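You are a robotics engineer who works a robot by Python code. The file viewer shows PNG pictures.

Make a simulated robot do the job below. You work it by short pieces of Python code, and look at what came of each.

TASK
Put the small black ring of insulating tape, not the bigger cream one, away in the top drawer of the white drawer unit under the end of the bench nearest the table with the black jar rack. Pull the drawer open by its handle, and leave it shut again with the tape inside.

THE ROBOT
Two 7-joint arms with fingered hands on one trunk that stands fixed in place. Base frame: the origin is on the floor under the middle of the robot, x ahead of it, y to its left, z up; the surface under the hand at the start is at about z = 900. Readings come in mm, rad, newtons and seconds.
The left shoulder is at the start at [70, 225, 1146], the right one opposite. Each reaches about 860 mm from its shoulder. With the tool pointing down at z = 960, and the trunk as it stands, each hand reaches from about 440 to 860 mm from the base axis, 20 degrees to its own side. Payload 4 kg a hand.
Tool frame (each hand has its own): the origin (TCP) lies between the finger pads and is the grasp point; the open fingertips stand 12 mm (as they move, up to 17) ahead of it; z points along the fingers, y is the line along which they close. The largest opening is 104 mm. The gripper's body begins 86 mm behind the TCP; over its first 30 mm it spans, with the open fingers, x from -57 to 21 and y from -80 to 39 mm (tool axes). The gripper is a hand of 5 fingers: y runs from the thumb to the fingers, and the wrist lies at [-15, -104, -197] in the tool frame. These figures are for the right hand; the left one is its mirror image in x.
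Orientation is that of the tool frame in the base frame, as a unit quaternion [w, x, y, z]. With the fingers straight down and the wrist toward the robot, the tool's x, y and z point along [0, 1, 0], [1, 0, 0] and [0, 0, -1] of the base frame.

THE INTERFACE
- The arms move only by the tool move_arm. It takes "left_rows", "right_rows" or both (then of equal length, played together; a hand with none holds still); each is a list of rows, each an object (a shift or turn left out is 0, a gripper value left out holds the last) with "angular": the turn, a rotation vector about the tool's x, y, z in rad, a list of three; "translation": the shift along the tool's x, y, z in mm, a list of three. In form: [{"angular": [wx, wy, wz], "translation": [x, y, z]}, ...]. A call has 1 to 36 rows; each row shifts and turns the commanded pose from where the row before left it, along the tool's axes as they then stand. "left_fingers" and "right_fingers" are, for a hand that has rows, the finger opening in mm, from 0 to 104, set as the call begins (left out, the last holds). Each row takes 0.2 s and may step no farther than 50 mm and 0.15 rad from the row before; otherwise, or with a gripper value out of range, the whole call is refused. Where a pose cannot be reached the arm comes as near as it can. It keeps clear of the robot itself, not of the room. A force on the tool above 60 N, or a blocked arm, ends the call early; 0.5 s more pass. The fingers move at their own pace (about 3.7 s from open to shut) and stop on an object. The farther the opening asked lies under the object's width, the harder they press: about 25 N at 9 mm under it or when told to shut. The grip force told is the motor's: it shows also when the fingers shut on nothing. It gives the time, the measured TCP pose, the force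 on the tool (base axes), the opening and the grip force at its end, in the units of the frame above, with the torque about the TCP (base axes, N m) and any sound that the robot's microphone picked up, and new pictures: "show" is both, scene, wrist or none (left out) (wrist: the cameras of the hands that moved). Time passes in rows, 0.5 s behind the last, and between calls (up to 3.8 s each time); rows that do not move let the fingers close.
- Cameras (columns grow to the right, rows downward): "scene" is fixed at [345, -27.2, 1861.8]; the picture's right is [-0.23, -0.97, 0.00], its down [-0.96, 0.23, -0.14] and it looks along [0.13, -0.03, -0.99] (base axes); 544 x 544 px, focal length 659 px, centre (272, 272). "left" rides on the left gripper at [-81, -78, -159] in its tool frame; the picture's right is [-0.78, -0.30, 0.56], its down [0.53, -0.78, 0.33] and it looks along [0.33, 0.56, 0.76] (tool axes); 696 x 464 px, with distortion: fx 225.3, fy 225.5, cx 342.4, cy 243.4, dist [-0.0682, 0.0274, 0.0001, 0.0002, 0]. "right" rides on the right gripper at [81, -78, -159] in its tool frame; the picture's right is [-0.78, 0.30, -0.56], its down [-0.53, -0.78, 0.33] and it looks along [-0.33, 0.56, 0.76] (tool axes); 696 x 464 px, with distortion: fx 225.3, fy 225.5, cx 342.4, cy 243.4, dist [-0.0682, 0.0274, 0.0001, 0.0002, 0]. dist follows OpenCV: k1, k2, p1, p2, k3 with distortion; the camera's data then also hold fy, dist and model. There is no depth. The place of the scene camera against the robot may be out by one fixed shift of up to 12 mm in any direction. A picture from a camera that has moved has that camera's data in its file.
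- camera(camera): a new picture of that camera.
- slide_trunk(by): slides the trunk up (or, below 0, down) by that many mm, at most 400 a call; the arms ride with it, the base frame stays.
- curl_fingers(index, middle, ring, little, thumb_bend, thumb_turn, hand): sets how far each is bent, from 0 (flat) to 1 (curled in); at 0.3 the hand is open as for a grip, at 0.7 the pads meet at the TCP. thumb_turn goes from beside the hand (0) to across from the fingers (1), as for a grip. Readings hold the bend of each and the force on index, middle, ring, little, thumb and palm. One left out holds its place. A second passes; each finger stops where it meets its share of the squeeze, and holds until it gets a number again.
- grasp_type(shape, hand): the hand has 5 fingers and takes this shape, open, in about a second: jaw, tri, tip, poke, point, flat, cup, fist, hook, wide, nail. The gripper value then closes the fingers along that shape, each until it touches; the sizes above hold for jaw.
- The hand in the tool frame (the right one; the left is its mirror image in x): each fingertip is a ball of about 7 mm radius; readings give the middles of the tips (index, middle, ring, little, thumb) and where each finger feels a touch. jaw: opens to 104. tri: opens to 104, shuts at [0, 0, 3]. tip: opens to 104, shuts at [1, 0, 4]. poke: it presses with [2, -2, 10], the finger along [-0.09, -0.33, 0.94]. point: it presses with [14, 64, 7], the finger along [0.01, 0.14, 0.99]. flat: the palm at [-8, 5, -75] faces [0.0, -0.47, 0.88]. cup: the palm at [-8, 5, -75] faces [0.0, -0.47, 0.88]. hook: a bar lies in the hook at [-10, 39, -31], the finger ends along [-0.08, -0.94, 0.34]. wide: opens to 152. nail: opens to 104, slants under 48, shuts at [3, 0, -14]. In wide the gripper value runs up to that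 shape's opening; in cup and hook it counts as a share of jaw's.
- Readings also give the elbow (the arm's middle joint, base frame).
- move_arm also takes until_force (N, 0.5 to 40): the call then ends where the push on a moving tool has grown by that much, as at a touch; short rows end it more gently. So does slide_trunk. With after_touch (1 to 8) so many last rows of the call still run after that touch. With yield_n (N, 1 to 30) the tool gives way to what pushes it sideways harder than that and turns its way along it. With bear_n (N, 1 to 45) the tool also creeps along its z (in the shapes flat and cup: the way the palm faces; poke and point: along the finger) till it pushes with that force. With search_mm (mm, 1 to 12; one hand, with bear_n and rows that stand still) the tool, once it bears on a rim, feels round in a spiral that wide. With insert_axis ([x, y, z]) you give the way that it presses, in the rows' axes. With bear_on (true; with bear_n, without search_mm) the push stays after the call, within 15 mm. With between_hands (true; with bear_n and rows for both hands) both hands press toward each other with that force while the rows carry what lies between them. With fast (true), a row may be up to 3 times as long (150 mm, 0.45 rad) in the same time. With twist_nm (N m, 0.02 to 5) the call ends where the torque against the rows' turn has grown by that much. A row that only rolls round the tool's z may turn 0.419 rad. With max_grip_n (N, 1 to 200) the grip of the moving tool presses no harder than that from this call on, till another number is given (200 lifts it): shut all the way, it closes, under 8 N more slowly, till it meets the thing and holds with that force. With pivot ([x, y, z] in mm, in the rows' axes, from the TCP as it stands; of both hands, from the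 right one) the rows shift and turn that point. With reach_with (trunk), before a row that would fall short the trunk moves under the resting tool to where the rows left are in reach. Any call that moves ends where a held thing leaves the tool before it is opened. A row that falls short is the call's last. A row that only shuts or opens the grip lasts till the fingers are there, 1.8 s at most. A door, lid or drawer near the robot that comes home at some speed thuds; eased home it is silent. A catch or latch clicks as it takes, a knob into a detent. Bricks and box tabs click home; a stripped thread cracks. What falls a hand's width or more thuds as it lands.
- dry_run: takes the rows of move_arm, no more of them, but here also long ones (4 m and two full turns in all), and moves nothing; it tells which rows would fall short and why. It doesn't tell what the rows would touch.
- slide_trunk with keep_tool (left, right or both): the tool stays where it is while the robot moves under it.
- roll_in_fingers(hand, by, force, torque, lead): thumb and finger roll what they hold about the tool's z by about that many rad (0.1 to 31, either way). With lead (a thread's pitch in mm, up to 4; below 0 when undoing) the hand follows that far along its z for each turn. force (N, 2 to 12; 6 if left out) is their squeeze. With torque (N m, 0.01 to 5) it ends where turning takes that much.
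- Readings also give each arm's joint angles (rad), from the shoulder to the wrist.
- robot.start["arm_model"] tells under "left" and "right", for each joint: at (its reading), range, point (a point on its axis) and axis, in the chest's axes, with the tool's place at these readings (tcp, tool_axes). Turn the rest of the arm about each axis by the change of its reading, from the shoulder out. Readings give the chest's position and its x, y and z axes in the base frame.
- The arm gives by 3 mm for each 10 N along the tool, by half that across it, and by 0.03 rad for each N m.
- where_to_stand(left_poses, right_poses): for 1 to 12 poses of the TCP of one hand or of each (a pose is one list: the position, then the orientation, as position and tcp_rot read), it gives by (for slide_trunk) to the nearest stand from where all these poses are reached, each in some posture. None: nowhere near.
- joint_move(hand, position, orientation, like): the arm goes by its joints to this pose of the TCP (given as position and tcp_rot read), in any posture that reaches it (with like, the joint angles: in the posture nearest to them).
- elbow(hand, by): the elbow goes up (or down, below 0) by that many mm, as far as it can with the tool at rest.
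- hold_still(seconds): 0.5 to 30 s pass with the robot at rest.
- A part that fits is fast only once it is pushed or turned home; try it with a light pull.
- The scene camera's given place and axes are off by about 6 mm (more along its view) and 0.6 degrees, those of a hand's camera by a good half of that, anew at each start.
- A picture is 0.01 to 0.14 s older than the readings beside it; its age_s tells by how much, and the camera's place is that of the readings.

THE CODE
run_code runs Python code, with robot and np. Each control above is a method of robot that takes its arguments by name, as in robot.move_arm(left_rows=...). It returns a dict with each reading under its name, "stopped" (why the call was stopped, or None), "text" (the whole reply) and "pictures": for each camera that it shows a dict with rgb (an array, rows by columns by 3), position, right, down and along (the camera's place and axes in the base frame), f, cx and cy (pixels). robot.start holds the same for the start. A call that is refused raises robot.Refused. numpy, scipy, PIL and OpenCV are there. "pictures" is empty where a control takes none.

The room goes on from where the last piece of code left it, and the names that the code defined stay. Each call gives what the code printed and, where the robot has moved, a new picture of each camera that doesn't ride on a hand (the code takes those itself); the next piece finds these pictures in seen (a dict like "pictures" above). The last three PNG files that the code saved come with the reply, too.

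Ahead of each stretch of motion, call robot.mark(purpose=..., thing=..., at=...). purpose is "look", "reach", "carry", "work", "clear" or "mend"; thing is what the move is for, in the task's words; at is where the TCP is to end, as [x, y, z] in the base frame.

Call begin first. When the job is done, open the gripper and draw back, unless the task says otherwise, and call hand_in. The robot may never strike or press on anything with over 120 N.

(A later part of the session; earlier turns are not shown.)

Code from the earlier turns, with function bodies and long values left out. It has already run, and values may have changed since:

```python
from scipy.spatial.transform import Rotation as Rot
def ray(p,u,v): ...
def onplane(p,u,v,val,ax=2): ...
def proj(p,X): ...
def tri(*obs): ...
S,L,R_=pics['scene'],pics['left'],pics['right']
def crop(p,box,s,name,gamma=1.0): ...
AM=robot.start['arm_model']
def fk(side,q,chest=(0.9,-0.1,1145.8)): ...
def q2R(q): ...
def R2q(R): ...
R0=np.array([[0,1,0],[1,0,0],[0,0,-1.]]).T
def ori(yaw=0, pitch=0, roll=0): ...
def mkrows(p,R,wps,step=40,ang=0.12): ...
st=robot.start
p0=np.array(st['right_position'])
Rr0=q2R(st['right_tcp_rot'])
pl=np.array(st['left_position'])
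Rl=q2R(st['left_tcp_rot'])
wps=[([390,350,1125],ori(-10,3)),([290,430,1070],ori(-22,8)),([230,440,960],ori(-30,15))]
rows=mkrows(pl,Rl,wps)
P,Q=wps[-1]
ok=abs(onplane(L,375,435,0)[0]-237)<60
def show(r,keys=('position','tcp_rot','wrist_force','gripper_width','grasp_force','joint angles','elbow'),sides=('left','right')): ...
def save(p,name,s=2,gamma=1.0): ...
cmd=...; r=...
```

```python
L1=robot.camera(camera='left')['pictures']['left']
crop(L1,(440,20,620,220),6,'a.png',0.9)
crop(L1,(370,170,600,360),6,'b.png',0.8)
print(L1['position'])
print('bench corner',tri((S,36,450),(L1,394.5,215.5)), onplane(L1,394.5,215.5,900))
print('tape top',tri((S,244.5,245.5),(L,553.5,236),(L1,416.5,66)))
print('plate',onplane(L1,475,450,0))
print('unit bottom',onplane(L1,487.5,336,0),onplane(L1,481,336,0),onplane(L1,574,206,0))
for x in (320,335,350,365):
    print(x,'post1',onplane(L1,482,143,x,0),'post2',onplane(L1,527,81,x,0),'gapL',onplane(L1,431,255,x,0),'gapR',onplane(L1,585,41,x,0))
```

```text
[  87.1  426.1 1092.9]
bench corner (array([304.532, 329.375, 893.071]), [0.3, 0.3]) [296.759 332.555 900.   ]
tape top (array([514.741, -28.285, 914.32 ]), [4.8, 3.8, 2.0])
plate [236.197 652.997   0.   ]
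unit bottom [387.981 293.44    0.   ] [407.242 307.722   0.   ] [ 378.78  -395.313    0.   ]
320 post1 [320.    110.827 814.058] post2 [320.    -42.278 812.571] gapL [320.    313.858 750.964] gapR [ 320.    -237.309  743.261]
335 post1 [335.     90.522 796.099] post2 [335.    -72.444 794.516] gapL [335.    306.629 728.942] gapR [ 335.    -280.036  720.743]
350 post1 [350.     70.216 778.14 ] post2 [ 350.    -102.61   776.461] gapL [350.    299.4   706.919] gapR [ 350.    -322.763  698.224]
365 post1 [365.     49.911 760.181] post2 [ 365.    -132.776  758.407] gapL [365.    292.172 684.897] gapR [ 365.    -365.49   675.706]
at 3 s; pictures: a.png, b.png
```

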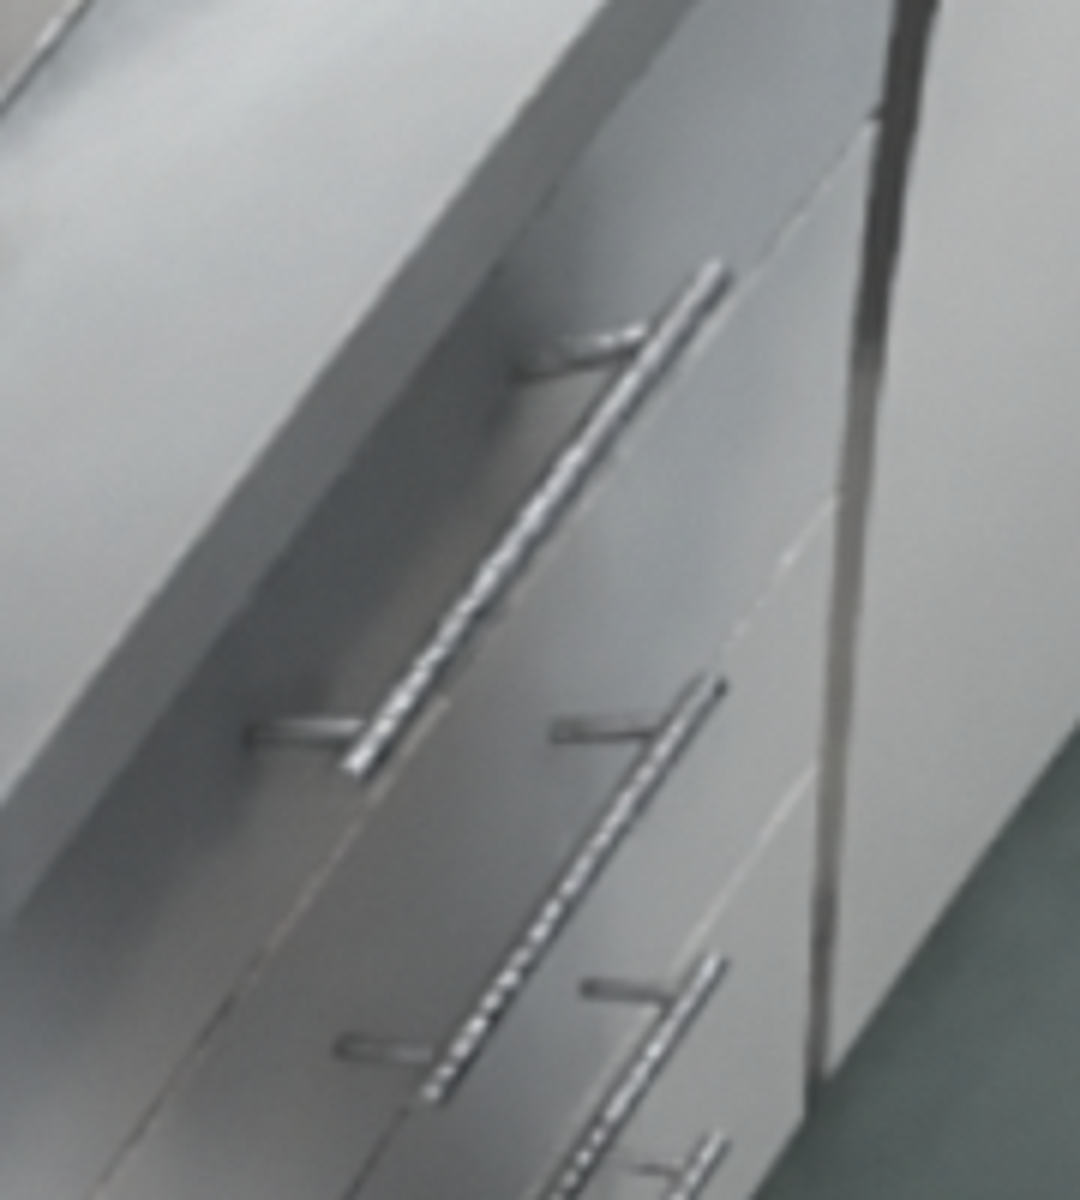

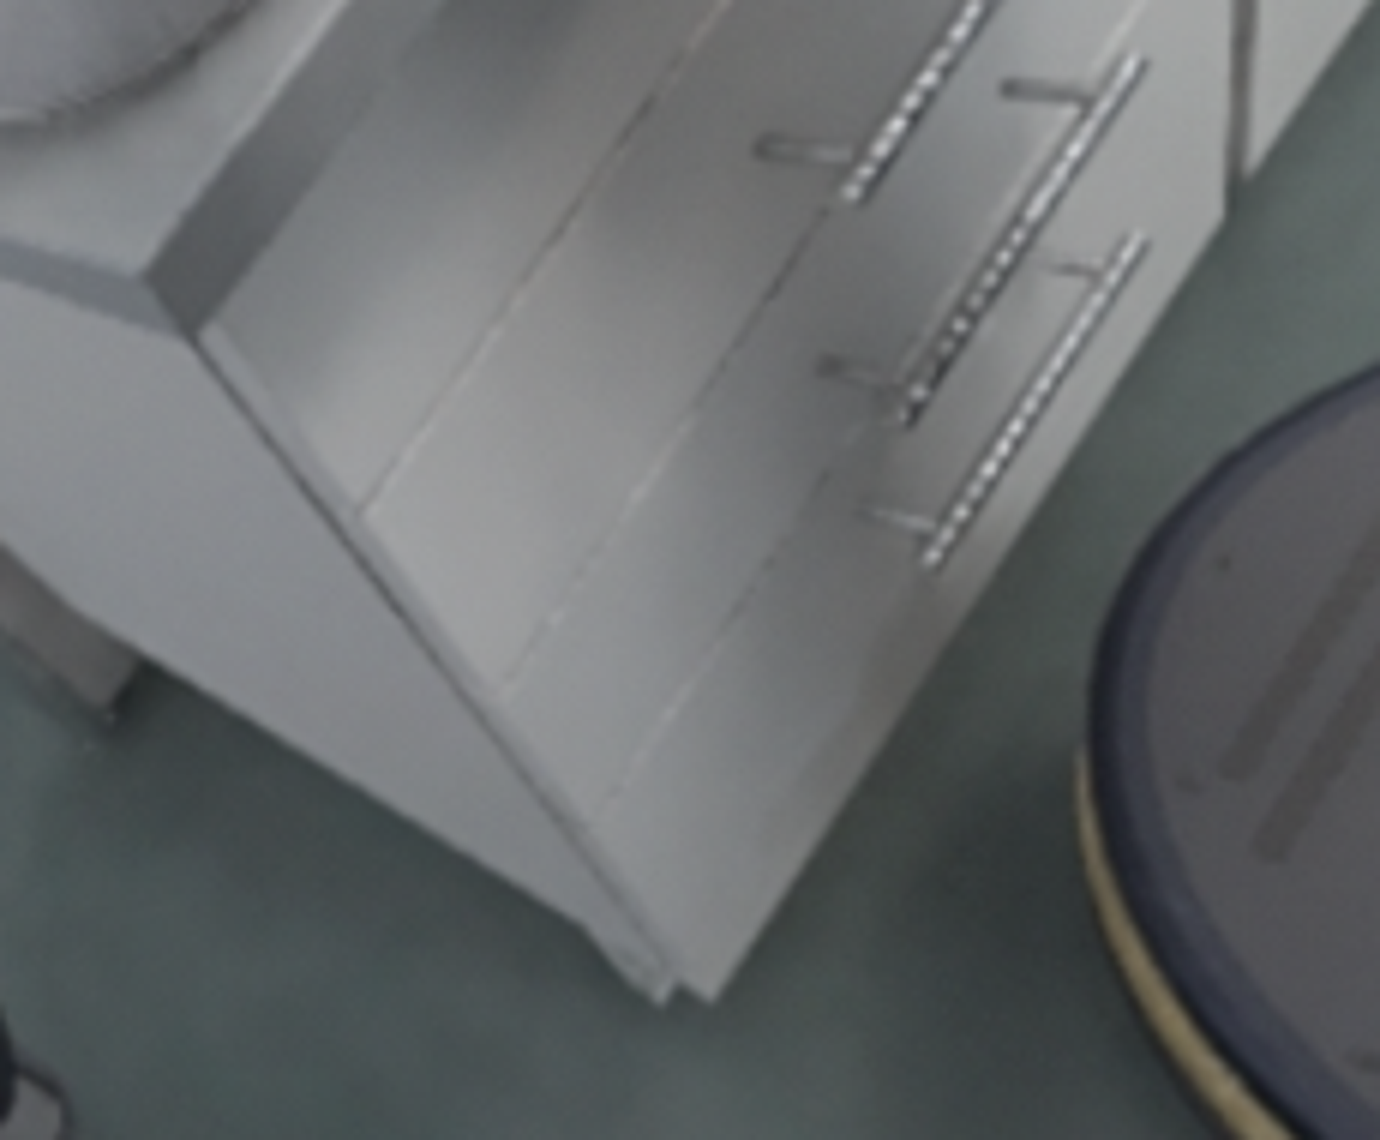

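```python
for uv in [(695,211),(695,300),(695,400),(695,425),(552,290)]:
    print(uv,onplane(L1,*uv,300),onplane(L1,*uv,770))
for uv in [(330,514),(385,517),(235,543),(300,537),(350,533),(410,535)]:
    print(uv,[onplane(S,*uv,z).round() for z in (900,1100,1200,1300)])
crop(seen['scene'],(170,440,460,544),5,'a.png',0.7)
pl,Rl=cmd['left']
for P,Q in [([315,50,770],ori(-55,80)),([150,50,770],ori(-55,80)),([100,50,770],ori(-55,80)),([315,0,770],ori(0,60)),([200,0,770],ori(0,60)),([150,30,770],ori(-30,60))]:
    rows=mkrows(pl,Rl,[([200,300,800],ori(-50,60)),(P,Q)],45,0.14)
    print(P,len(rows),robot.dry_run(left_rows=rows)['text'].split('\n')[0])
    print('   ',robot.where_to_stand(left_poses=[list(P)+R2q(Q)])['text'])
```

```text
(695, 211) [ 112.588 -188.727  300.   ] [ 97.48  175.718 770.   ]
(695, 300) [ 53.823  35.628 300.   ] [ 73.548 267.084 770.   ]
(695, 400) [ 10.257 229.69  300.   ] [ 55.806 346.114 770.   ]
(695, 425) [  2.327 270.719 300.   ] [ 52.577 362.823 770.   ]
(552, 290) [236.046 122.027 300.   ] [147.757 302.27  770.   ]
(330, 514) [array([122., -57., 900.]), array([ 169.,  -51., 1100.]), array([ 192.,  -48., 1200.]), array([ 215.,  -45., 1300.])]
(385, 517) [array([ 100., -131.,  900.]), array([ 151., -109., 1100.]), array([ 177.,  -99., 1200.]), array([ 202.,  -88., 1300.])]
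(235, 543) [array([116.,  81., 900.]), array([ 163.,   59., 1100.]), array([ 187.,   47., 1200.]), array([ 211.,   36., 1300.])]
(300, 537) [array([102.,  -9., 900.]), array([ 153.,  -13., 1100.]), array([ 178.,  -15., 1200.]), array([ 203.,  -16., 1300.])]
(350, 533) [array([ 91., -78., 900.]), array([ 144.,  -67., 1100.]), array([ 170.,  -62., 1200.]), array([ 197.,  -57., 1300.])]
(410, 535) [array([  69., -159.,  900.]), array([ 126., -131., 1100.]), array([ 155., -118., 1200.]), array([ 184., -104., 1300.])]
[315, 50, 770] 14 left hand would fall short: row 6, 7, 8, 9, 10, 11, 12, 13, 14 (row 6: joint 2, 3 at its end (1 is at the shoulder); short by 8.0 mm and 0.035 rad; another posture of the arm reaches the last pose; with reach_with the robot looks for a place from which the rows are in reach)
    by: 0.0
[150, 50, 770] 13 left hand would fall short: row 6, 7, 8, 9, 10, 11, 12, 13 (row 6: joint 2, 3 at its end (1 is at the shoulder); short by 8.0 mm and 0.035 rad; another posture of the arm reaches the last pose; with reach_with the robot looks for a place from which the rows are in reach)
    by: 0.0
[100, 50, 770] 14 left hand would fall short: row 6, 7, 8, 9, 10, 11, 12, 13, 14 (row 6: joint 2, 3 at its end (1 is at the shoulder); short by 8.0 mm and 0.035 rad; another posture of the arm reaches the last pose; with reach_with the robot looks for a place from which the rows are in reach)
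    by: 0.0
[315, 0, 770] 15 left hand would fall short: row 6, 7, 8, 9, 10, 11, 12, 13, 14, 15 (row 6: joint 2, 3 at its end (1 is at the shoulder); short by 8.0 mm and 0.035 rad; another posture of the arm reaches the last pose; with reach_with the robot looks for a place from which the rows are in reach)
    by: 0.0
[200, 0, 770] 14 left hand would fall short: row 6, 7, 8, 9, 10, 11, 12, 13, 14 (row 6: joint 2, 3 at its end (1 is at the shoulder); short by 8.0 mm and 0.035 rad; no clear posture reaches the last pose from here; it does with the tool turned by [0.0, 0.262, 0.0] rad about the base axes; with reach_with the robot looks for a place from which the rows are in reach)
    by: None
[150, 30, 770] 14 left hand would fall short: row 6, 7, 8, 9, 10, 11, 12, 13, 14 (row 6: joint 2, 3 at its end (1 is at the shoulder); short by 8.0 mm and 0.035 rad; another posture of the arm reaches the last pose; with reach_with the robot looks for a place from which the rows are in reach)
    by: 0.0
at 3 s; pictures: scene, a.png
```

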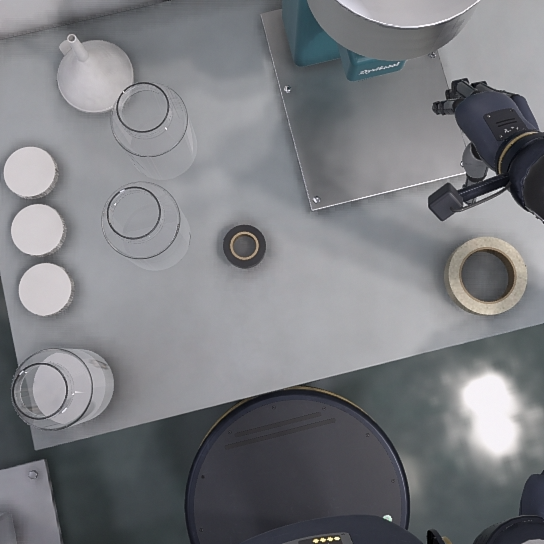

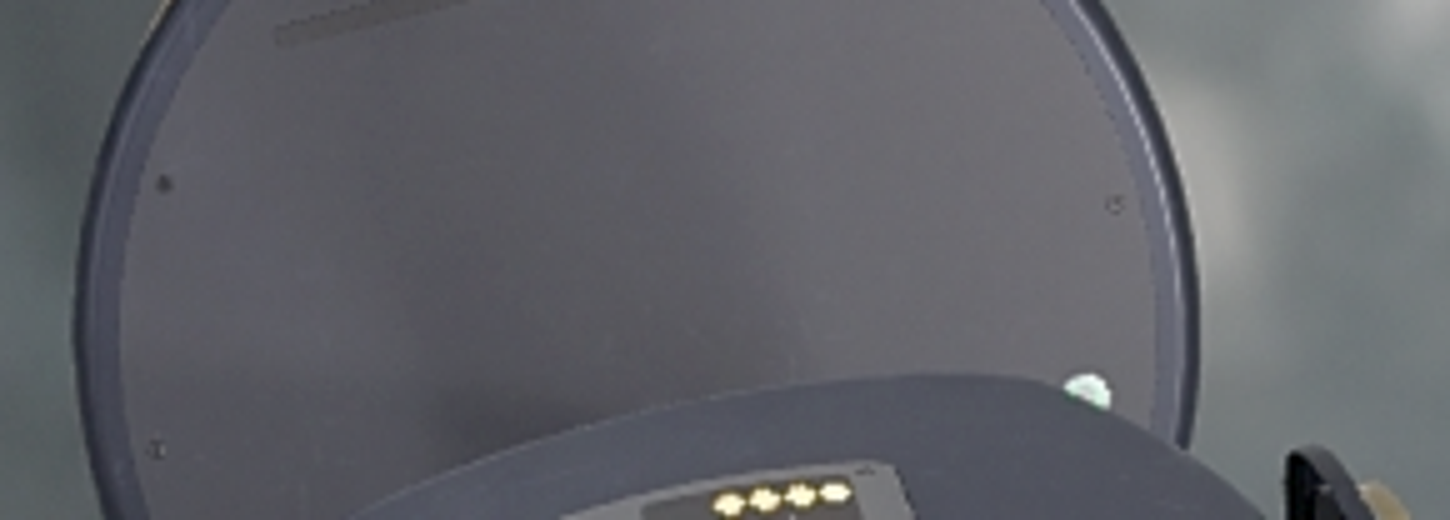

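```python
from scipy.optimize import least_squares
def ik(side,P,Q,q0,w=0.5,chest=(0.9,-0.1,1145.8),mid=0.0):
    rg=np.array(AM[side]['range']);q0=np.clip(q0,rg[:,0]+0.011,rg[:,1]-0.011)
    c=rg.mean(1);h=(rg[:,1]-rg[:,0])/2
    def f(q):
        p,R,_=fk(side,q,chest)
        return np.r_[p-P,300*Rot.from_matrix(Q.T@R).as_rotvec(),w*(q-q0),mid*((q-c)/h)**3]
    s=least_squares(f,q0,bounds=(rg[:,0]+0.01,rg[:,1]-0.01))
    return s.x,np.linalg.norm(s.fun[:6])
ql=np.array(r['left_joint angles']);print(fk('left',ql)[0])
for yaw,pit in [(-40,65),(-50,65),(-60,65)]:
    out=[]
    for x in (160,130,100,70,40):
        out.append((x,robot.where_to_stand(left_poses=[[x,20,770]+R2q(ori(yaw,pit))])['text']))
    print(yaw,pit,out)
rng=np.random.default_rng(0);rg=np.array(AM['left']['range'])
for P in ([250,90,800],[315,20,770],[120,20,770]):
    sols=[]
    for i in range(10):
        q,e=ik('left',np.array(P,float),ori(-48,65),rng.uniform(rg[:,0],rg[:,1]),w=0.0,mid=2)
        if e<1 and not any(np.abs(q-s).max()<0.1 for s in sols): sols.append(q);print(P,q,fk('left',q)[2][3].round())
```

```text
[231.159 436.779 960.937]
-40 65 [(160, 'by: 0.0'), (130, 'by: 0.0'), (100, 'by: 0.0'), (70, 'by: 0.0'), (40, 'by: None')]
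-50 65 [(160, 'by: 0.0'), (130, 'by: 0.0'), (100, 'by: 0.0'), (70, 'by: 0.0'), (40, 'by: 0.0')]
-60 65 [(160, 'by: 0.0'), (130, 'by: 0.0'), (100, 'by: 0.0'), (70, 'by: 0.0'), (40, 'by: 0.0')]
[250, 90, 800] [-0.149  1.08  -1.255  2.069  0.785  0.92  -0.528] [ 51. 507. 975.]
[250, 90, 800] [ 2.741  2.125  2.198  2.069  0.61   0.825 -0.38 ] [  9. 497. 969.]
[250, 90, 800] [-0.871  0.028  0.117  2.068  2.159 -1.083 -2.127] [-169.  237.  918.]
[315, 20, 770] [-0.062  0.793 -1.15   1.91   0.768  0.702 -0.474] [ 64. 447. 901.]
[315, 20, 770] [ 2.931  2.409  2.189  1.911  0.551  0.622 -0.307] [ 29. 434. 893.]
[315, 20, 770] [-0.641  0.037 -0.121  1.91   2.11  -0.864 -2.189] [-111.  235.  870.]
[120, 20, 770] [-1.142  0.036 -0.119  1.927  2.292 -1.157 -2.643] [-221.  234.  991.]
[120, 20, 770] [-1.142 -0.272  0.116  1.927  2.031 -1.429 -2.454] [-211.  139.  995.]
[120, 20, 770] [ 2.783  2.299  1.737  1.928 -2.506 -1.016  2.362] [ -8. 458. 925.]
[120, 20, 770] [-0.015  0.83  -1.835  1.927 -2.26  -1.184  2.165] [ 62. 456. 909.]
[120, 20, 770] [ 2.623  2.329  1.94   1.928  0.493  0.952 -0.658] [-42. 452. 933.]
[120, 20, 770] [-0.321  0.845 -1.452  1.928  0.666  1.032 -0.804] [ -1. 459. 923.]
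[120, 20, 770] [-1.142 -0.273  0.116  1.927 -1.111  1.429  0.687] [-211.  138.  995.]
at 3 s; pictures: scene
```

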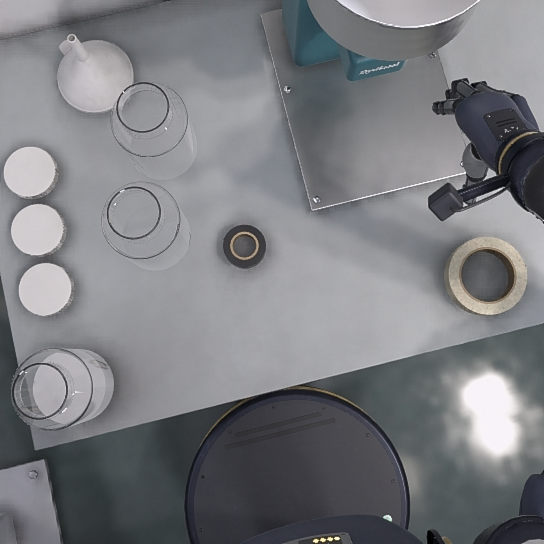

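```python
Qh=ori(-48,68);Ppre=np.array([235,95,800.])
qt,e=ik('left',Ppre,Qh,np.array([-0.149,1.08,-1.255,2.069,0.785,0.92,-0.528]),w=0,mid=2);print(qt,e)
for t in np.linspace(0,1,11):
    p,R,pts=fk('left',ql+(qt-ql)*t);print(round(t,1),p.round(),'z',R[:,2].round(2),'elbow',pts[3].round(),'wrist',pts[5].round())
for mid in [[],[([235,300,850],ori(-35,25))],[([235,400,800],ori(-35,30))],[([240,250,850],ori(-60,30))],[([235,300,850],ori(-70,40))]]:
    rows=mkrows(pl,Rl,mid+[(Ppre,Qh),([320,20,770],Qh),([110,20,770],Qh)],45,0.14)
    print(len(rows),robot.dry_run(left_rows=rows)['text'].split('\n')[0])
```

```text
[-0.179  1.072 -1.267  2.028  0.718  1.01  -0.503] 0.0036213804300879505
0.0 [231. 437. 961.] z [ 0.23 -0.13 -0.96] elbow [-187.  428. 1102.] wrist [ 107.  527. 1124.]
0.1 [264. 472. 945.] z [ 0.18  0.05 -0.98] elbow [-158.  464. 1152.] wrist [ 145.  527. 1126.]
0.2 [303. 490. 926.] z [ 0.19  0.19 -0.96] elbow [-116.  495. 1188.] wrist [ 185.  521. 1114.]
0.3 [343. 486. 901.] z [ 0.25  0.27 -0.93] elbow [ -66.  520. 1206.] wrist [ 220.  508. 1086.]
0.4 [378. 457. 867.] z [ 0.34  0.26 -0.9 ] elbow [ -15.  538. 1206.] wrist [ 246.  489. 1045.]
0.5 [397. 406. 829.] z [ 0.43  0.17 -0.88] elbow [  32.  550. 1189.] wrist [259. 464. 995.]
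0.6 [397. 340. 793.] z [ 0.51  0.01 -0.86] elbow [  68.  555. 1155.] wrist [256. 433. 941.]
0.7 [375. 267. 769.] z [ 0.55 -0.19 -0.81] elbow [  89.  553. 1111.] wrist [237. 398. 887.]
0.8 [336. 197. 761.] z [ 0.57 -0.4  -0.71] elbow [  92.  544. 1062.] wrist [202. 358. 839.]
0.9 [287. 138. 772.] z [ 0.59 -0.58 -0.56] elbow [  78.  528. 1014.] wrist [154. 315. 801.]
1.0 [235.  95. 800.] z [ 0.62 -0.69 -0.37] elbow [ 46. 506. 973.] wrist [ 98. 270. 777.]
17 left hand would fall short: row 5, 6, 7, 8, 9, 10, 11, 12, 14, 15, 16, 17 (row 5: joint 2, 3 at its end (1 is at the shoulder); short by 4.0 mm and 0.0 rad; another posture of the arm reaches the last pose; with reach_with the robot looks for a place from which the rows are in reach)
18 left hand would fall short: row 6, 7, 8, 9, 10, 11, 12, 13, 15, 16, 17, 18 (row 6: joint 2, 3 at its end (1 is at the shoulder); short by 31.0 mm and 0.122 rad; another posture of the arm reaches the last pose; with reach_with the robot looks for a place from which the rows are in reach)
19 left hand would fall short: row 6, 7, 8, 9, 10, 11, 12, 13, 14, 16, 17, 18, 19 (row 6: joint 2, 3 at its end (1 is at the shoulder); short by 16.0 mm and 0.035 rad; another posture of the arm reaches the last pose; with reach_with the robot looks for a place from which the rows are in reach)
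18 left hand would fall short: row 6, 7, 8, 9, 10, 11, 12, 13, 18 (row 6: joint 3, 5 at its end (1 is at the shoulder); short by 6.0 mm and 0.017 rad; another posture of the arm reaches the last pose; with reach_with the robot looks for a place from which the rows are in reach)
19 left hand would fall short: row 7, 8, 9, 10, 11, 12, 13, 14 (row 7: joint 2, 3 at its end (1 is at the shoulder); short by 3.0 mm and 0.0 rad; another posture of the arm reaches the last pose; with reach_with the robot looks for a place from which the rows are in reach)
at 3 s; pictures: scene
```

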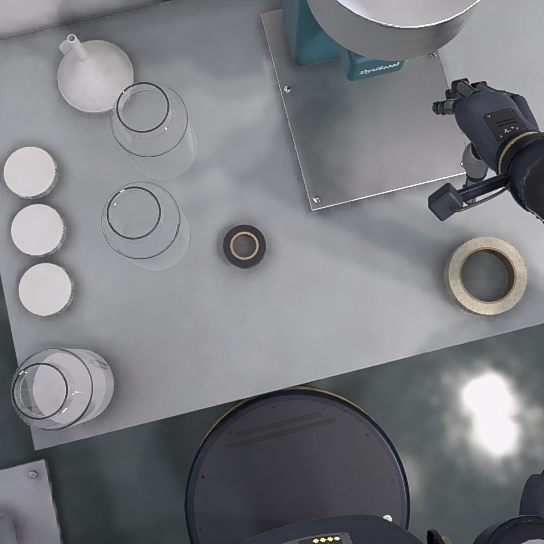

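```python
def jac(side,q,chest=(0.9,-0.1,1145.8)):
    p,R,_=fk(side,q,chest);J=np.zeros((6,7))
    for i in range(7):
        d=q.copy();d[i]+=1e-5;p2,R2,_=fk(side,d,chest)
        J[:3,i]=(p2-p)/1e-5;J[3:,i]=300*Rot.from_matrix(R2@R.T).as_rotvec()/1e-5
    return p,R,J
def simrows(side,q,p,R,rows,chest=(0.9,-0.1,1145.8),pr=False):
    q=np.array(q,float);p=np.array(p,float);rg=np.array(AM[side]['range']);out=[]
    for row in rows:
        d=R@np.array(row.get('translation',[0,0,0]));dr=Rot.from_rotvec(np.array(row.get('angular',[0,0,0]))/3).as_matrix()
        for k in range(3):
            p=p+d/3;R=R@dr
            for it in range(2):
                pc,Rc,J=jac(side,q,chest);e=np.r_[p-pc,300*Rot.from_matrix(R@Rc.T).as_rotvec()]
                q=np.clip(q+J.T@np.linalg.solve(J@J.T+25*np.eye(6),e),rg[:,0],rg[:,1])
        pc,Rc,pts=fk(side,q,chest);out.append((q.copy(),pts[3],pts[5],np.linalg.norm(pc-p)))
        if pr: print(p.round(),q.round(2),'elb',pts[3].round(),'wr',pts[5].round(),round(out[-1][3],1))
    return out
o=simrows('left',st['left_joint angles'],st['left_position'],q2R(st['left_tcp_rot']),mkrows(st['left_position'],q2R(st['left_tcp_rot']),wps));print(o[-1],ql)
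for mid in [[([230,330,900],ori(-70,20))],[([230,330,900],ori(-90,20))],[([240,310,930],ori(-60,15)),([235,180,850],ori(-65,35))],[([240,320,930],ori(-75,15)),([235,180,850],ori(-75,35))],[([235,250,880],ori(-80,15))],[([235,200,880],ori(-70,20))]]:
    rows=mkrows(pl,Rl,mid+[(Ppre,Qh),([320,20,770],Qh),([110,20,770],Qh)],45,0.14)
    print(len(rows),robot.dry_run(left_rows=rows)['text'].split('\n')[0][:170])
    o=simrows('left',ql,pl,Rl,rows);print('   ',o[-1][0],max(x[3] for x in o))
```

```text
(array([ 1.669,  2.537, -1.666,  2.27 ,  2.211, -0.999, -1.003]), array([-188.106,  428.778, 1118.296]), array([ 105.95 ,  529.009, 1123.514]), np.float64(0.0002547181972519952)) [ 1.73   2.541 -1.674  2.276  2.176 -1.038 -0.967]
21 left hand would fall short: row 10, 11, 12, 13, 14, 15, 16 (row 10: joint 3, 5 at its end (1 is at the shoulder); short by 32.0 mm and 0.122 rad; another posture of the a
    [ 1.832  2.566 -2.566  2.358  2.569 -0.837 -3.002] 334.15368278287036
24 left hand would fall short: row 12, 13, 14, 15, 16, 17, 18, 19 (row 12: joint 3, 5 at its end (1 is at the shoulder); short by 7.0 mm and 0.035 rad; another posture of th
    [ 1.832  2.566 -2.566  2.358  2.569 -0.837 -3.002] 334.1594594857088
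21 left hand would fall short: row 9, 10, 11, 12, 13, 14, 15, 16, 18, 19, 20, 21 (row 9: joint 3, 5 at its end (1 is at the shoulder); short by 21.0 mm and 0.14 rad; another
    [ 1.832  2.566 -2.566  2.358  2.569 -0.837 -3.002] 334.1531784915768
24 left hand would fall short: row 11, 12, 13, 14, 15, 16, 17, 18, 19 (row 11: joint 3, 5 at its end (1 is at the shoulder); short by 13.0 mm and 0.087 rad; another posture 
    [ 1.832  2.566 -2.566  2.358  2.569 -0.837 -3.002] 334.0986748487284
23 left hand would fall short: row 11, 12, 13, 14, 15, 16, 17, 18 (row 11: joint 3, 5 at its end (1 is at the shoulder); short by 18.0 mm and 0.105 rad; another posture of t
    [ 1.832  2.566 -2.566  2.358  2.569 -0.837 -3.002] 334.1539933918858
21 left hand would fall short: row 4, 5, 6, 10, 11, 12, 13, 14, 15, 16, 19, 20, 21 (row 4: joint 4 at its end (1 is at the shoulder); short by 9.0 mm and 0.017 rad; another 
    [ 1.832  2.566 -2.566  2.358  2.569 -0.837 -3.002] 334.1509789237405
at 3 s; pictures: scene
```

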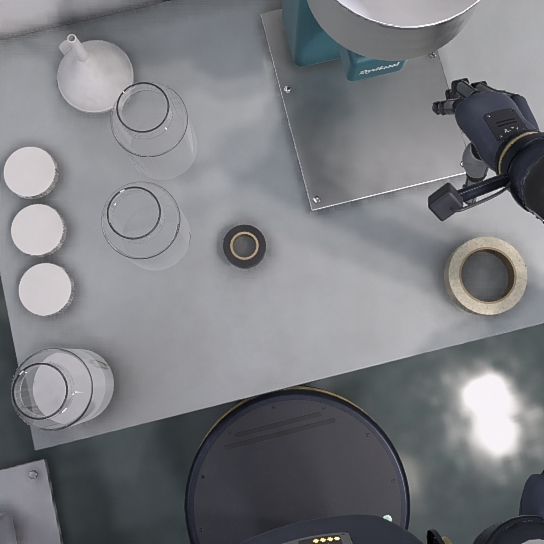

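```python
from scipy.optimize import minimize
HPL=np.array([[-14,74,0],[-14,66,11],[35,68,8],[58,66,-15],[58,40,-86],[0,-68,9],[-100,-78,-159],[58,-80,-116]],float)
def handpts(q):
    p,R,pts=fk('left',q);return p,R,pts,p+HPL@R.T
def cost(qm):
    c=0;prev=None
    for t in np.linspace(0,1,9):
        p,R,pts,H=handpts(ql+(qm-ql)*t)
        d=np.hypot(np.maximum(306-H[:,0],0),np.maximum(H[:,1]-330,0))
        c+=0.5*np.sum(np.maximum(55-d,0)**2)
        if prev is not None: c+=np.linalg.norm(p-prev[0])+150*np.linalg.norm(Rot.from_matrix(R.T@prev[1]).as_rotvec())
        prev=(p,R)
    c+=np.linalg.norm(p-Ppre)+150*np.linalg.norm(Rot.from_matrix(R.T@Qh).as_rotvec())
    c+=3000*max(qm[0]-0.0,0)**2+3000*max(qm[1]-1.6,0)**2+0.05*max(790-p[2],0)**2
    return c
s=minimize(cost,np.array([-0.1,1.5,-1.3,2.2,1.0,0.3,-0.7]),bounds=[(a+0.1,b-0.1) for a,b in rg],method='SLSQP',options=dict(maxiter=150))
qm=s.x;print(qm,s.fun)
for t in np.linspace(0,1,11):
    p,R,pts,H=handpts(ql+(qm-ql)*t);print(round(t,1),p.round(),'z',R[:,2].round(2),'x',R[:,0].round(2),'elbow',pts[3].round(),'wrist',pts[5].round(),H[:,0].max().round())
Pm,Qm,_=fk('left',qm)
o=simrows('left',qm,Pm,Qm,mkrows(Pm,Qm,[(Ppre,Qh),([320,20,770],Qh),([110,20,770],Qh)]),pr=True)
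```

```text
[ 0.023  1.653 -0.976  1.624  2.762 -1.363 -1.58 ] 923.8919072697811
0.0 [231. 437. 961.] z [ 0.23 -0.13 -0.96] x [ 0.5   0.86 -0.  ] elbow [-187.  428. 1102.] wrist [ 107.  527. 1124.] 312.0
0.1 [222. 450. 957.] z [ 0.1  -0.11 -0.99] x [ 0.57  0.82 -0.03] elbow [-171.  450. 1148.] wrist [ 125.  544. 1136.] 307.0
0.2 [217. 460. 953.] z [-0.01 -0.1  -0.99] x [ 0.63  0.77 -0.09] elbow [-147.  471. 1187.] wrist [ 149.  557. 1142.] 305.0
0.3 [217. 464. 947.] z [-0.12 -0.1  -0.99] x [ 0.69  0.71 -0.16] elbow [-115.  489. 1216.] wrist [ 176.  568. 1141.] 306.0
0.4 [218. 464. 937.] z [-0.22 -0.11 -0.97] x [ 0.73  0.64 -0.24] elbow [ -79.  506. 1236.] wrist [ 205.  576. 1131.] 307.0
0.5 [221. 460. 923.] z [-0.31 -0.14 -0.94] x [ 0.76  0.57 -0.33] elbow [ -41.  520. 1245.] wrist [ 233.  581. 1111.] 314.0
0.6 [221. 452. 904.] z [-0.39 -0.18 -0.9 ] x [ 0.76  0.49 -0.43] elbow [  -4.  532. 1243.] wrist [ 256.  584. 1082.] 320.0
0.7 [219. 441. 882.] z [-0.47 -0.23 -0.86] x [ 0.75  0.41 -0.52] elbow [  28.  541. 1232.] wrist [ 273.  584. 1045.] 321.0
0.8 [212. 427. 857.] z [-0.53 -0.29 -0.8 ] x [ 0.73  0.33 -0.6 ] elbow [  55.  548. 1212.] wrist [ 280.  584. 1001.] 317.0
0.9 [199. 412. 832.] z [-0.58 -0.37 -0.73] x [ 0.69  0.26 -0.68] elbow [  73.  553. 1186.] wrist [277. 582. 954.] 306.0
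1.0 [181. 396. 806.] z [-0.61 -0.46 -0.65] x [ 0.64  0.2  -0.74] elbow [  82.  555. 1157.] wrist [262. 580. 905.] 290.0
[186. 371. 806.] [ 0.02  1.69 -1.03  1.71  2.86 -1.25 -1.71] elb [  81.  555. 1169.] wr [245. 562. 905.] 4.0
[190. 345. 805.] [ 0.07  1.71 -1.12  1.79  2.86 -1.15 -1.85] elb [  77.  554. 1174.] wr [228. 545. 903.] 26.5
[195. 320. 805.] [ 0.19  1.71 -1.28  1.86  2.86 -1.07 -1.98] elb [  71.  554. 1174.] wr [213. 528. 899.] 44.4
[199. 295. 804.] [ 0.36  1.7  -1.48  1.91  2.86 -1.01 -2.13] elb [  64.  555. 1169.] wr [197. 510. 892.] 59.8
[204. 270. 804.] [ 0.57  1.69 -1.72  1.95  2.86 -0.97 -2.3 ] elb [  58.  555. 1160.] wr [183. 492. 882.] 74.9
[208. 245. 803.] [ 0.79  1.66 -1.99  1.97  2.86 -0.95 -2.49] elb [  58.  555. 1147.] wr [170. 476. 869.] 92.3
[213. 220. 803.] [ 0.97  1.6  -2.24  1.96  2.86 -0.98 -2.72] elb [  68.  555. 1132.] wr [159. 463. 850.] 117.5
[217. 195. 802.] [ 0.88  1.51 -2.24  1.91  2.86 -1.08 -2.95] elb [  90.  553. 1114.] wr [149. 457. 825.] 153.4
[222. 170. 802.] [ 0.51  1.47 -1.91  1.89  2.86 -1.12 -3.  ] elb [  91.  551. 1096.] wr [135. 444. 808.] 177.4
[226. 145. 801.] [-0.03  1.41 -1.39  1.91  2.86 -1.08 -3.  ] elb [  72.  547. 1073.] wr [119. 415. 795.] 180.8
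[231. 120. 801.] [-0.84  0.98 -0.39  1.99  2.86 -0.93 -2.97] elb [ -58.  495. 1005.] wr [ 99. 343. 783.] 78.0
[235.  95. 800.] [-0.86  0.55 -0.26  2.03  2.86 -0.84 -2.75] elb [-131.  394.  946.] wr [ 98. 270. 777.] 1.4
[263.  70. 790.] [-0.74  0.51 -0.33  1.99  2.84 -0.76 -2.73] elb [-111.  379.  917.] wr [126. 245. 767.] 0.0
[292.  45. 780.] [-0.62  0.45 -0.4   1.93  2.81 -0.7  -2.71] elb [-87. 363. 890.] wr [154. 220. 757.] 0.0
[320.  20. 770.] [-0.5   0.4  -0.45  1.86  2.78 -0.66 -2.69] elb [-62. 344. 868.] wr [183. 195. 747.] 0.0
[285.  20. 770.] [-0.6   0.4  -0.44  1.89  2.78 -0.7  -2.75] elb [-89. 345. 882.] wr [148. 195. 747.] 0.0
[250.  20. 770.] [-0.7   0.4  -0.44  1.91  2.77 -0.75 -2.8 ] elb [-114.  344.  899.] wr [113. 195. 747.] 0.0
[215.  20. 770.] [-0.79  0.39 -0.43  1.92  2.77 -0.81 -2.86] elb [-136.  344.  917.] wr [ 78. 195. 747.] 0.0
[180.  20. 770.] [-0.88  0.39 -0.43  1.92  2.76 -0.87 -2.92] elb [-155.  343.  935.] wr [ 43. 195. 747.] 0.0
[145.  20. 770.] [-0.96  0.39 -0.43  1.9   2.75 -0.94 -2.98] elb [-172.  342.  954.] wr [  8. 195. 747.] 0.0
[110.  20. 770.] [-1.04  0.37 -0.42  1.87  2.73 -1.02 -3.  ] elb [-188.  337.  972.] wr [-27. 195. 747.] 0.8
at 3 s; pictures: none, as the robot has not moved
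```

```python
def cost2(qm): return cost(qm)+3000*max(0.5-qm[5],0)**2+3000*max(qm[4]-1.2,0)**2
s=minimize(cost2,np.array([-0.3,1.5,-1.3,2.2,0.7,0.8,-0.6]),bounds=[(a+0.1,b-0.1) for a,b in rg],method='SLSQP',options=dict(maxiter=150))
qm=s.x;print(qm,s.fun)
def prpath(qa,qb):
    for t in np.linspace(0,1,9):
        p,R,pts,H=handpts(qa+(qb-qa)*t);print(round(t,1),p.round(),'z',R[:,2].round(2),'x',R[:,0].round(2),'elbow',pts[3].round(),'wrist',pts[5].round(),H[H[:,0].argmax()].round())
prpath(ql,qm)
# two joint legs with via point on the straight line
for Pv,Qv in [([130,300,860],ori(-40,40)),([150,330,870],ori(-40,35))]:
    qv,e=ik('left',np.array(Pv,float),Qv,(ql+qt)/2,w=1.0);print(qv,e)
    prpath(ql,qv);prpath(qv,qt)
```

```text
[ 0.014  1.671 -2.06   2.241  1.217  1.33  -0.737] 946.3745026226809
0.0 [231. 437. 961.] z [ 0.23 -0.13 -0.96] x [ 0.5   0.86 -0.  ] elbow [-187.  428. 1102.] wrist [ 107.  527. 1124.] [312. 457. 993.]
0.1 [254. 463. 924.] z [ 0.19  0.   -0.98] x [0.43 0.9  0.08] elbow [-167.  455. 1156.] wrist [ 132.  522. 1102.] [335. 485. 955.]
0.2 [268. 478. 884.] z [ 0.17  0.12 -0.98] x [0.41 0.9  0.18] elbow [-134.  479. 1198.] wrist [ 146.  513. 1069.] [348. 499. 916.]
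0.4 [270. 478. 844.] z [ 0.18  0.19 -0.96] x [0.42 0.87 0.25] elbow [ -93.  500. 1227.] wrist [ 147.  501. 1030.] [351. 496. 879.]
0.5 [261. 463. 807.] z [ 0.22  0.21 -0.95] x [0.45 0.84 0.29] elbow [ -49.  519. 1239.] wrist [133. 486. 990.] [341. 476. 845.]
0.6 [237. 433. 778.] z [ 0.28  0.17 -0.95] x [0.48 0.83 0.29] elbow [  -8.  533. 1236.] wrist [103. 467. 953.] [316. 443. 819.]
0.8 [201. 393. 762.] z [ 0.33  0.08 -0.94] x [0.49 0.84 0.24] elbow [  27.  544. 1220.] wrist [ 59. 447. 926.] [277. 404. 806.]
0.9 [154. 350. 765.] z [ 0.38 -0.05 -0.93] x [0.48 0.87 0.14] elbow [  51.  552. 1193.] wrist [  4. 425. 913.] [229. 369. 811.]
1.0 [105. 313. 790.] z [ 0.42 -0.18 -0.89] x [0.41 0.91 0.01] elbow [  61.  555. 1161.] wrist [-56. 401. 918.] [178. 318. 814.]
[ 0.325  1.924 -2.149  2.254  0.754  1.229 -0.404] 0.00874045682252915
0.0 [231. 437. 961.] z [ 0.23 -0.13 -0.96] x [ 0.5   0.86 -0.  ] elbow [-187.  428. 1102.] wrist [ 107.  527. 1124.] [312. 457. 993.]
0.1 [249. 472. 923.] z [ 0.19  0.03 -0.98] x [0.39 0.91 0.1 ] elbow [-174.  447. 1147.] wrist [ 124.  523. 1101.] [328. 498. 954.]
0.2 [259. 497. 890.] z [ 0.18  0.17 -0.97] x [0.34 0.91 0.22] elbow [-153.  465. 1185.] wrist [ 132.  517. 1073.] [337. 523. 924.]
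0.4 [264. 506. 862.] z [ 0.22  0.26 -0.94] x [0.35 0.88 0.33] elbow [-125.  482. 1215.] wrist [ 131.  508. 1042.] [341. 527. 902.]
0.5 [262. 494. 839.] z [ 0.29  0.29 -0.91] x [0.39 0.84 0.39] elbow [ -94.  497. 1237.] wrist [ 119.  498. 1011.] [338. 507. 884.]
0.6 [249. 460. 821.] z [ 0.38  0.22 -0.9 ] x [0.45 0.8  0.39] elbow [ -60.  510. 1250.] wrist [ 97. 486. 983.] [323. 453. 842.]
0.8 [222. 411. 814.] z [ 0.46  0.07 -0.89] x [0.52 0.79 0.33] elbow [ -27.  522. 1253.] wrist [ 65. 473. 960.] [293. 415. 868.]
0.9 [181. 353. 825.] z [ 0.49 -0.16 -0.86] x [0.59 0.78 0.2 ] elbow [   3.  532. 1248.] wrist [ 26. 459. 947.] [250. 361. 881.]
1.0 [130. 300. 860.] z [ 0.49 -0.41 -0.77] x [0.64 0.77 0.  ] elbow [  29.  540. 1236.] wrist [-19. 444. 944.] [199. 318. 914.]
0.0 [130. 300. 860.] z [ 0.49 -0.41 -0.77] x [0.64 0.77 0.  ] elbow [  29.  540. 1236.] wrist [-19. 444. 944.] [199. 318. 914.]
0.1 [140. 278. 844.] z [ 0.48 -0.49 -0.73] x [ 0.71  0.71 -0.01] elbow [  46.  549. 1205.] wrist [  2. 438. 918.] [208. 292. 900.]
0.2 [150. 253. 831.] z [ 0.47 -0.55 -0.69] x [ 0.75  0.66 -0.02] elbow [  58.  554. 1172.] wrist [ 21. 425. 892.] [218. 265. 888.]
0.4 [161. 225. 819.] z [ 0.47 -0.61 -0.64] x [ 0.78  0.62 -0.02] elbow [  67.  555. 1137.] wrist [ 38. 406. 866.] [227. 237. 878.]
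0.5 [173. 197. 810.] z [ 0.48 -0.65 -0.59] x [ 0.8   0.6  -0.01] elbow [  71.  553. 1102.] wrist [ 53. 383. 842.] [236. 210. 872.]
0.6 [186. 168. 804.] z [ 0.5  -0.68 -0.53] x [ 0.81  0.59 -0.01] elbow [  71.  546. 1067.] wrist [ 66. 356. 821.] [246. 184. 868.]
0.8 [200. 141. 801.] z [ 0.53 -0.7  -0.48] x [ 0.8  0.6 -0. ] elbow [  66.  536. 1034.] wrist [ 78. 328. 803.] [258. 161. 866.]
0.9 [217. 116. 800.] z [ 0.57 -0.7  -0.42] x [0.78 0.63 0.  ] elbow [  58.  522. 1002.] wrist [ 88. 299. 789.] [271. 141. 866.]
1.0 [235.  95. 800.] z [ 0.62 -0.69 -0.37] x [ 0.74  0.67 -0.  ] elbow [ 46. 506. 973.] wrist [ 98. 270. 777.] [285. 126. 867.]
[ 0.31   2.065 -2.004  2.271  0.745  1.13  -0.222] 0.008699980065492954
0.0 [231. 437. 961.] z [ 0.23 -0.13 -0.96] x [ 0.5   0.86 -0.  ] elbow [-187.  428. 1102.] wrist [ 107.  527. 1124.] [312. 457. 993.]
0.1 [245. 475. 927.] z [ 0.18  0.03 -0.98] x [0.37 0.92 0.09] elbow [-178.  443. 1147.] wrist [ 119.  524. 1106.] [323. 503. 958.]
0.2 [252. 505. 900.] z [ 0.17  0.17 -0.97] x [0.3  0.93 0.22] elbow [-161.  457. 1188.] wrist [ 125.  519. 1084.] [329. 535. 934.]
0.4 [257. 520. 879.] z [ 0.2   0.28 -0.94] x [0.29 0.9  0.33] elbow [-137.  471. 1222.] wrist [ 124.  513. 1060.] [332. 546. 919.]
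0.5 [258. 514. 862.] z [ 0.26  0.31 -0.91] x [0.32 0.86 0.39] elbow [-108.  483. 1249.] wrist [ 115.  506. 1035.] [333. 520. 877.]
0.6 [251. 487. 848.] z [ 0.35  0.26 -0.9 ] x [0.38 0.83 0.4 ] elbow [ -76.  495. 1268.] wrist [  98.  498. 1011.] [326. 486. 868.]
0.8 [232. 442. 840.] z [ 0.43  0.12 -0.9 ] x [0.47 0.82 0.33] elbow [ -43.  506. 1279.] wrist [ 74. 489. 992.] [304. 434. 865.]
0.9 [197. 386. 845.] z [ 0.46 -0.1  -0.88] x [0.56 0.8  0.2 ] elbow [ -10.  515. 1282.] wrist [ 43. 480. 978.] [268. 396. 898.]
1.0 [150. 330. 870.] z [ 0.44 -0.37 -0.82] x [0.64 0.77 0.  ] elbow [  20.  524. 1277.] wrist [  7. 469. 972.] [222. 345. 920.]
0.0 [150. 330. 870.] z [ 0.44 -0.37 -0.82] x [0.64 0.77 0.  ] elbow [  20.  524. 1277.] wrist [  7. 469. 972.] [222. 345. 920.]
0.1 [159. 306. 852.] z [ 0.43 -0.44 -0.79] x [ 0.71  0.7  -0.01] elbow [  39.  539. 1243.] wrist [ 27. 462. 942.] [231. 317. 903.]
0.2 [169. 278. 835.] z [ 0.42 -0.51 -0.75] x [ 0.76  0.65 -0.02] elbow [  54.  550. 1206.] wrist [ 45. 447. 912.] [239. 286. 889.]
0.4 [178. 247. 821.] z [ 0.43 -0.58 -0.69] x [ 0.79  0.61 -0.02] elbow [  65.  555. 1166.] wrist [ 59. 427. 883.] [246. 256. 878.]
0.5 [187. 215. 811.] z [ 0.45 -0.63 -0.63] x [ 0.81  0.59 -0.01] elbow [  71.  555. 1125.] wrist [ 71. 401. 855.] [252. 225. 870.]
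0.6 [197. 183. 804.] z [ 0.48 -0.67 -0.57] x [ 0.81  0.58 -0.01] elbow [  72.  550. 1085.] wrist [ 80. 372. 830.] [259. 196. 866.]
0.8 [208. 151. 800.] z [ 0.51 -0.7  -0.5 ] x [0.8  0.59 0.  ] elbow [  67.  540. 1045.] wrist [ 88. 339. 809.] [266. 169. 864.]
0.9 [221. 121. 799.] z [ 0.56 -0.7  -0.44] x [0.78 0.62 0.  ] elbow [  59.  525. 1007.] wrist [ 93. 305. 791.] [275. 145. 865.]
1.0 [235.  95. 800.] z [ 0.62 -0.69 -0.37] x [ 0.74  0.67 -0.  ] elbow [ 46. 506. 973.] wrist [ 98. 270. 777.] [285. 126. 867.]
at 3 s; pictures: none, as the robot has not moved
```

```python
Ppre=np.array([218,112,788.])
qt,e=ik('left',Ppre,Qh,qt,w=0,mid=2)
Pv,Qv=np.array([130,300,860.]),ori(-40,40)
qv,e=ik('left',Pv,Qv,np.array([0.325,1.924,-2.149,2.254,0.754,1.229,-0.404]),w=1.0)
robot.mark(purpose='reach',thing='handle of the top drawer',at=Ppre.tolist())
r=robot.joint_move(hand='left',position=Pv.tolist(),orientation=R2q(Qv),like=qv.tolist());show(r,sides=['left'])
L2=robot.camera(camera='left')['pictures']['left'];save(L2,'a.png')
if r['stopped'] is None and np.abs(np.array(r['left_joint angles'])-qv).max()<0.35:
    r=robot.joint_move(hand='left',position=Ppre.tolist(),orientation=R2q(Qh),like=qt.tolist());show(r,sides=['left'])
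    cmd['left']=(Ppre,Qh)
    L3=robot.camera(camera='left')['pictures']['left'];save(L3,'b.png')
```

```text
t 6.8 stopped None
left {'position': [129.6, 298.9, 860.9], 'tcp_rot': [0.31, 0.852, 0.396, 0.144], 'wrist_force': [0.3, 0.1, 0.4], 'gripper_width': 103.8, 'grasp_force': 0.1, 'joint angles': [0.307, 1.922, -2.135, 2.257, 0.757, 1.232, -0.408], 'elbow': [31.4, 541.7, 1235.0]}
chest position: [0.8, -0.1, 1145.6]
t 8.9 stopped None
left {'position': [218.0, 110.8, 788.0], 'tcp_rot': [0.522, 0.775, 0.296, 0.2], 'wrist_force': [0.7, 0.3, 0.1], 'gripper_width': 103.8, 'grasp_force': 0.0, 'joint angles': [-0.236, 1.087, -1.246, 1.981, 0.668, 1.075, -0.469], 'elbow': [37.2, 508.1, 978.3]}
chest position: [1.3, 1.3, 1145.1]
at 9 s; pictures: scene, a.png, b.png
```

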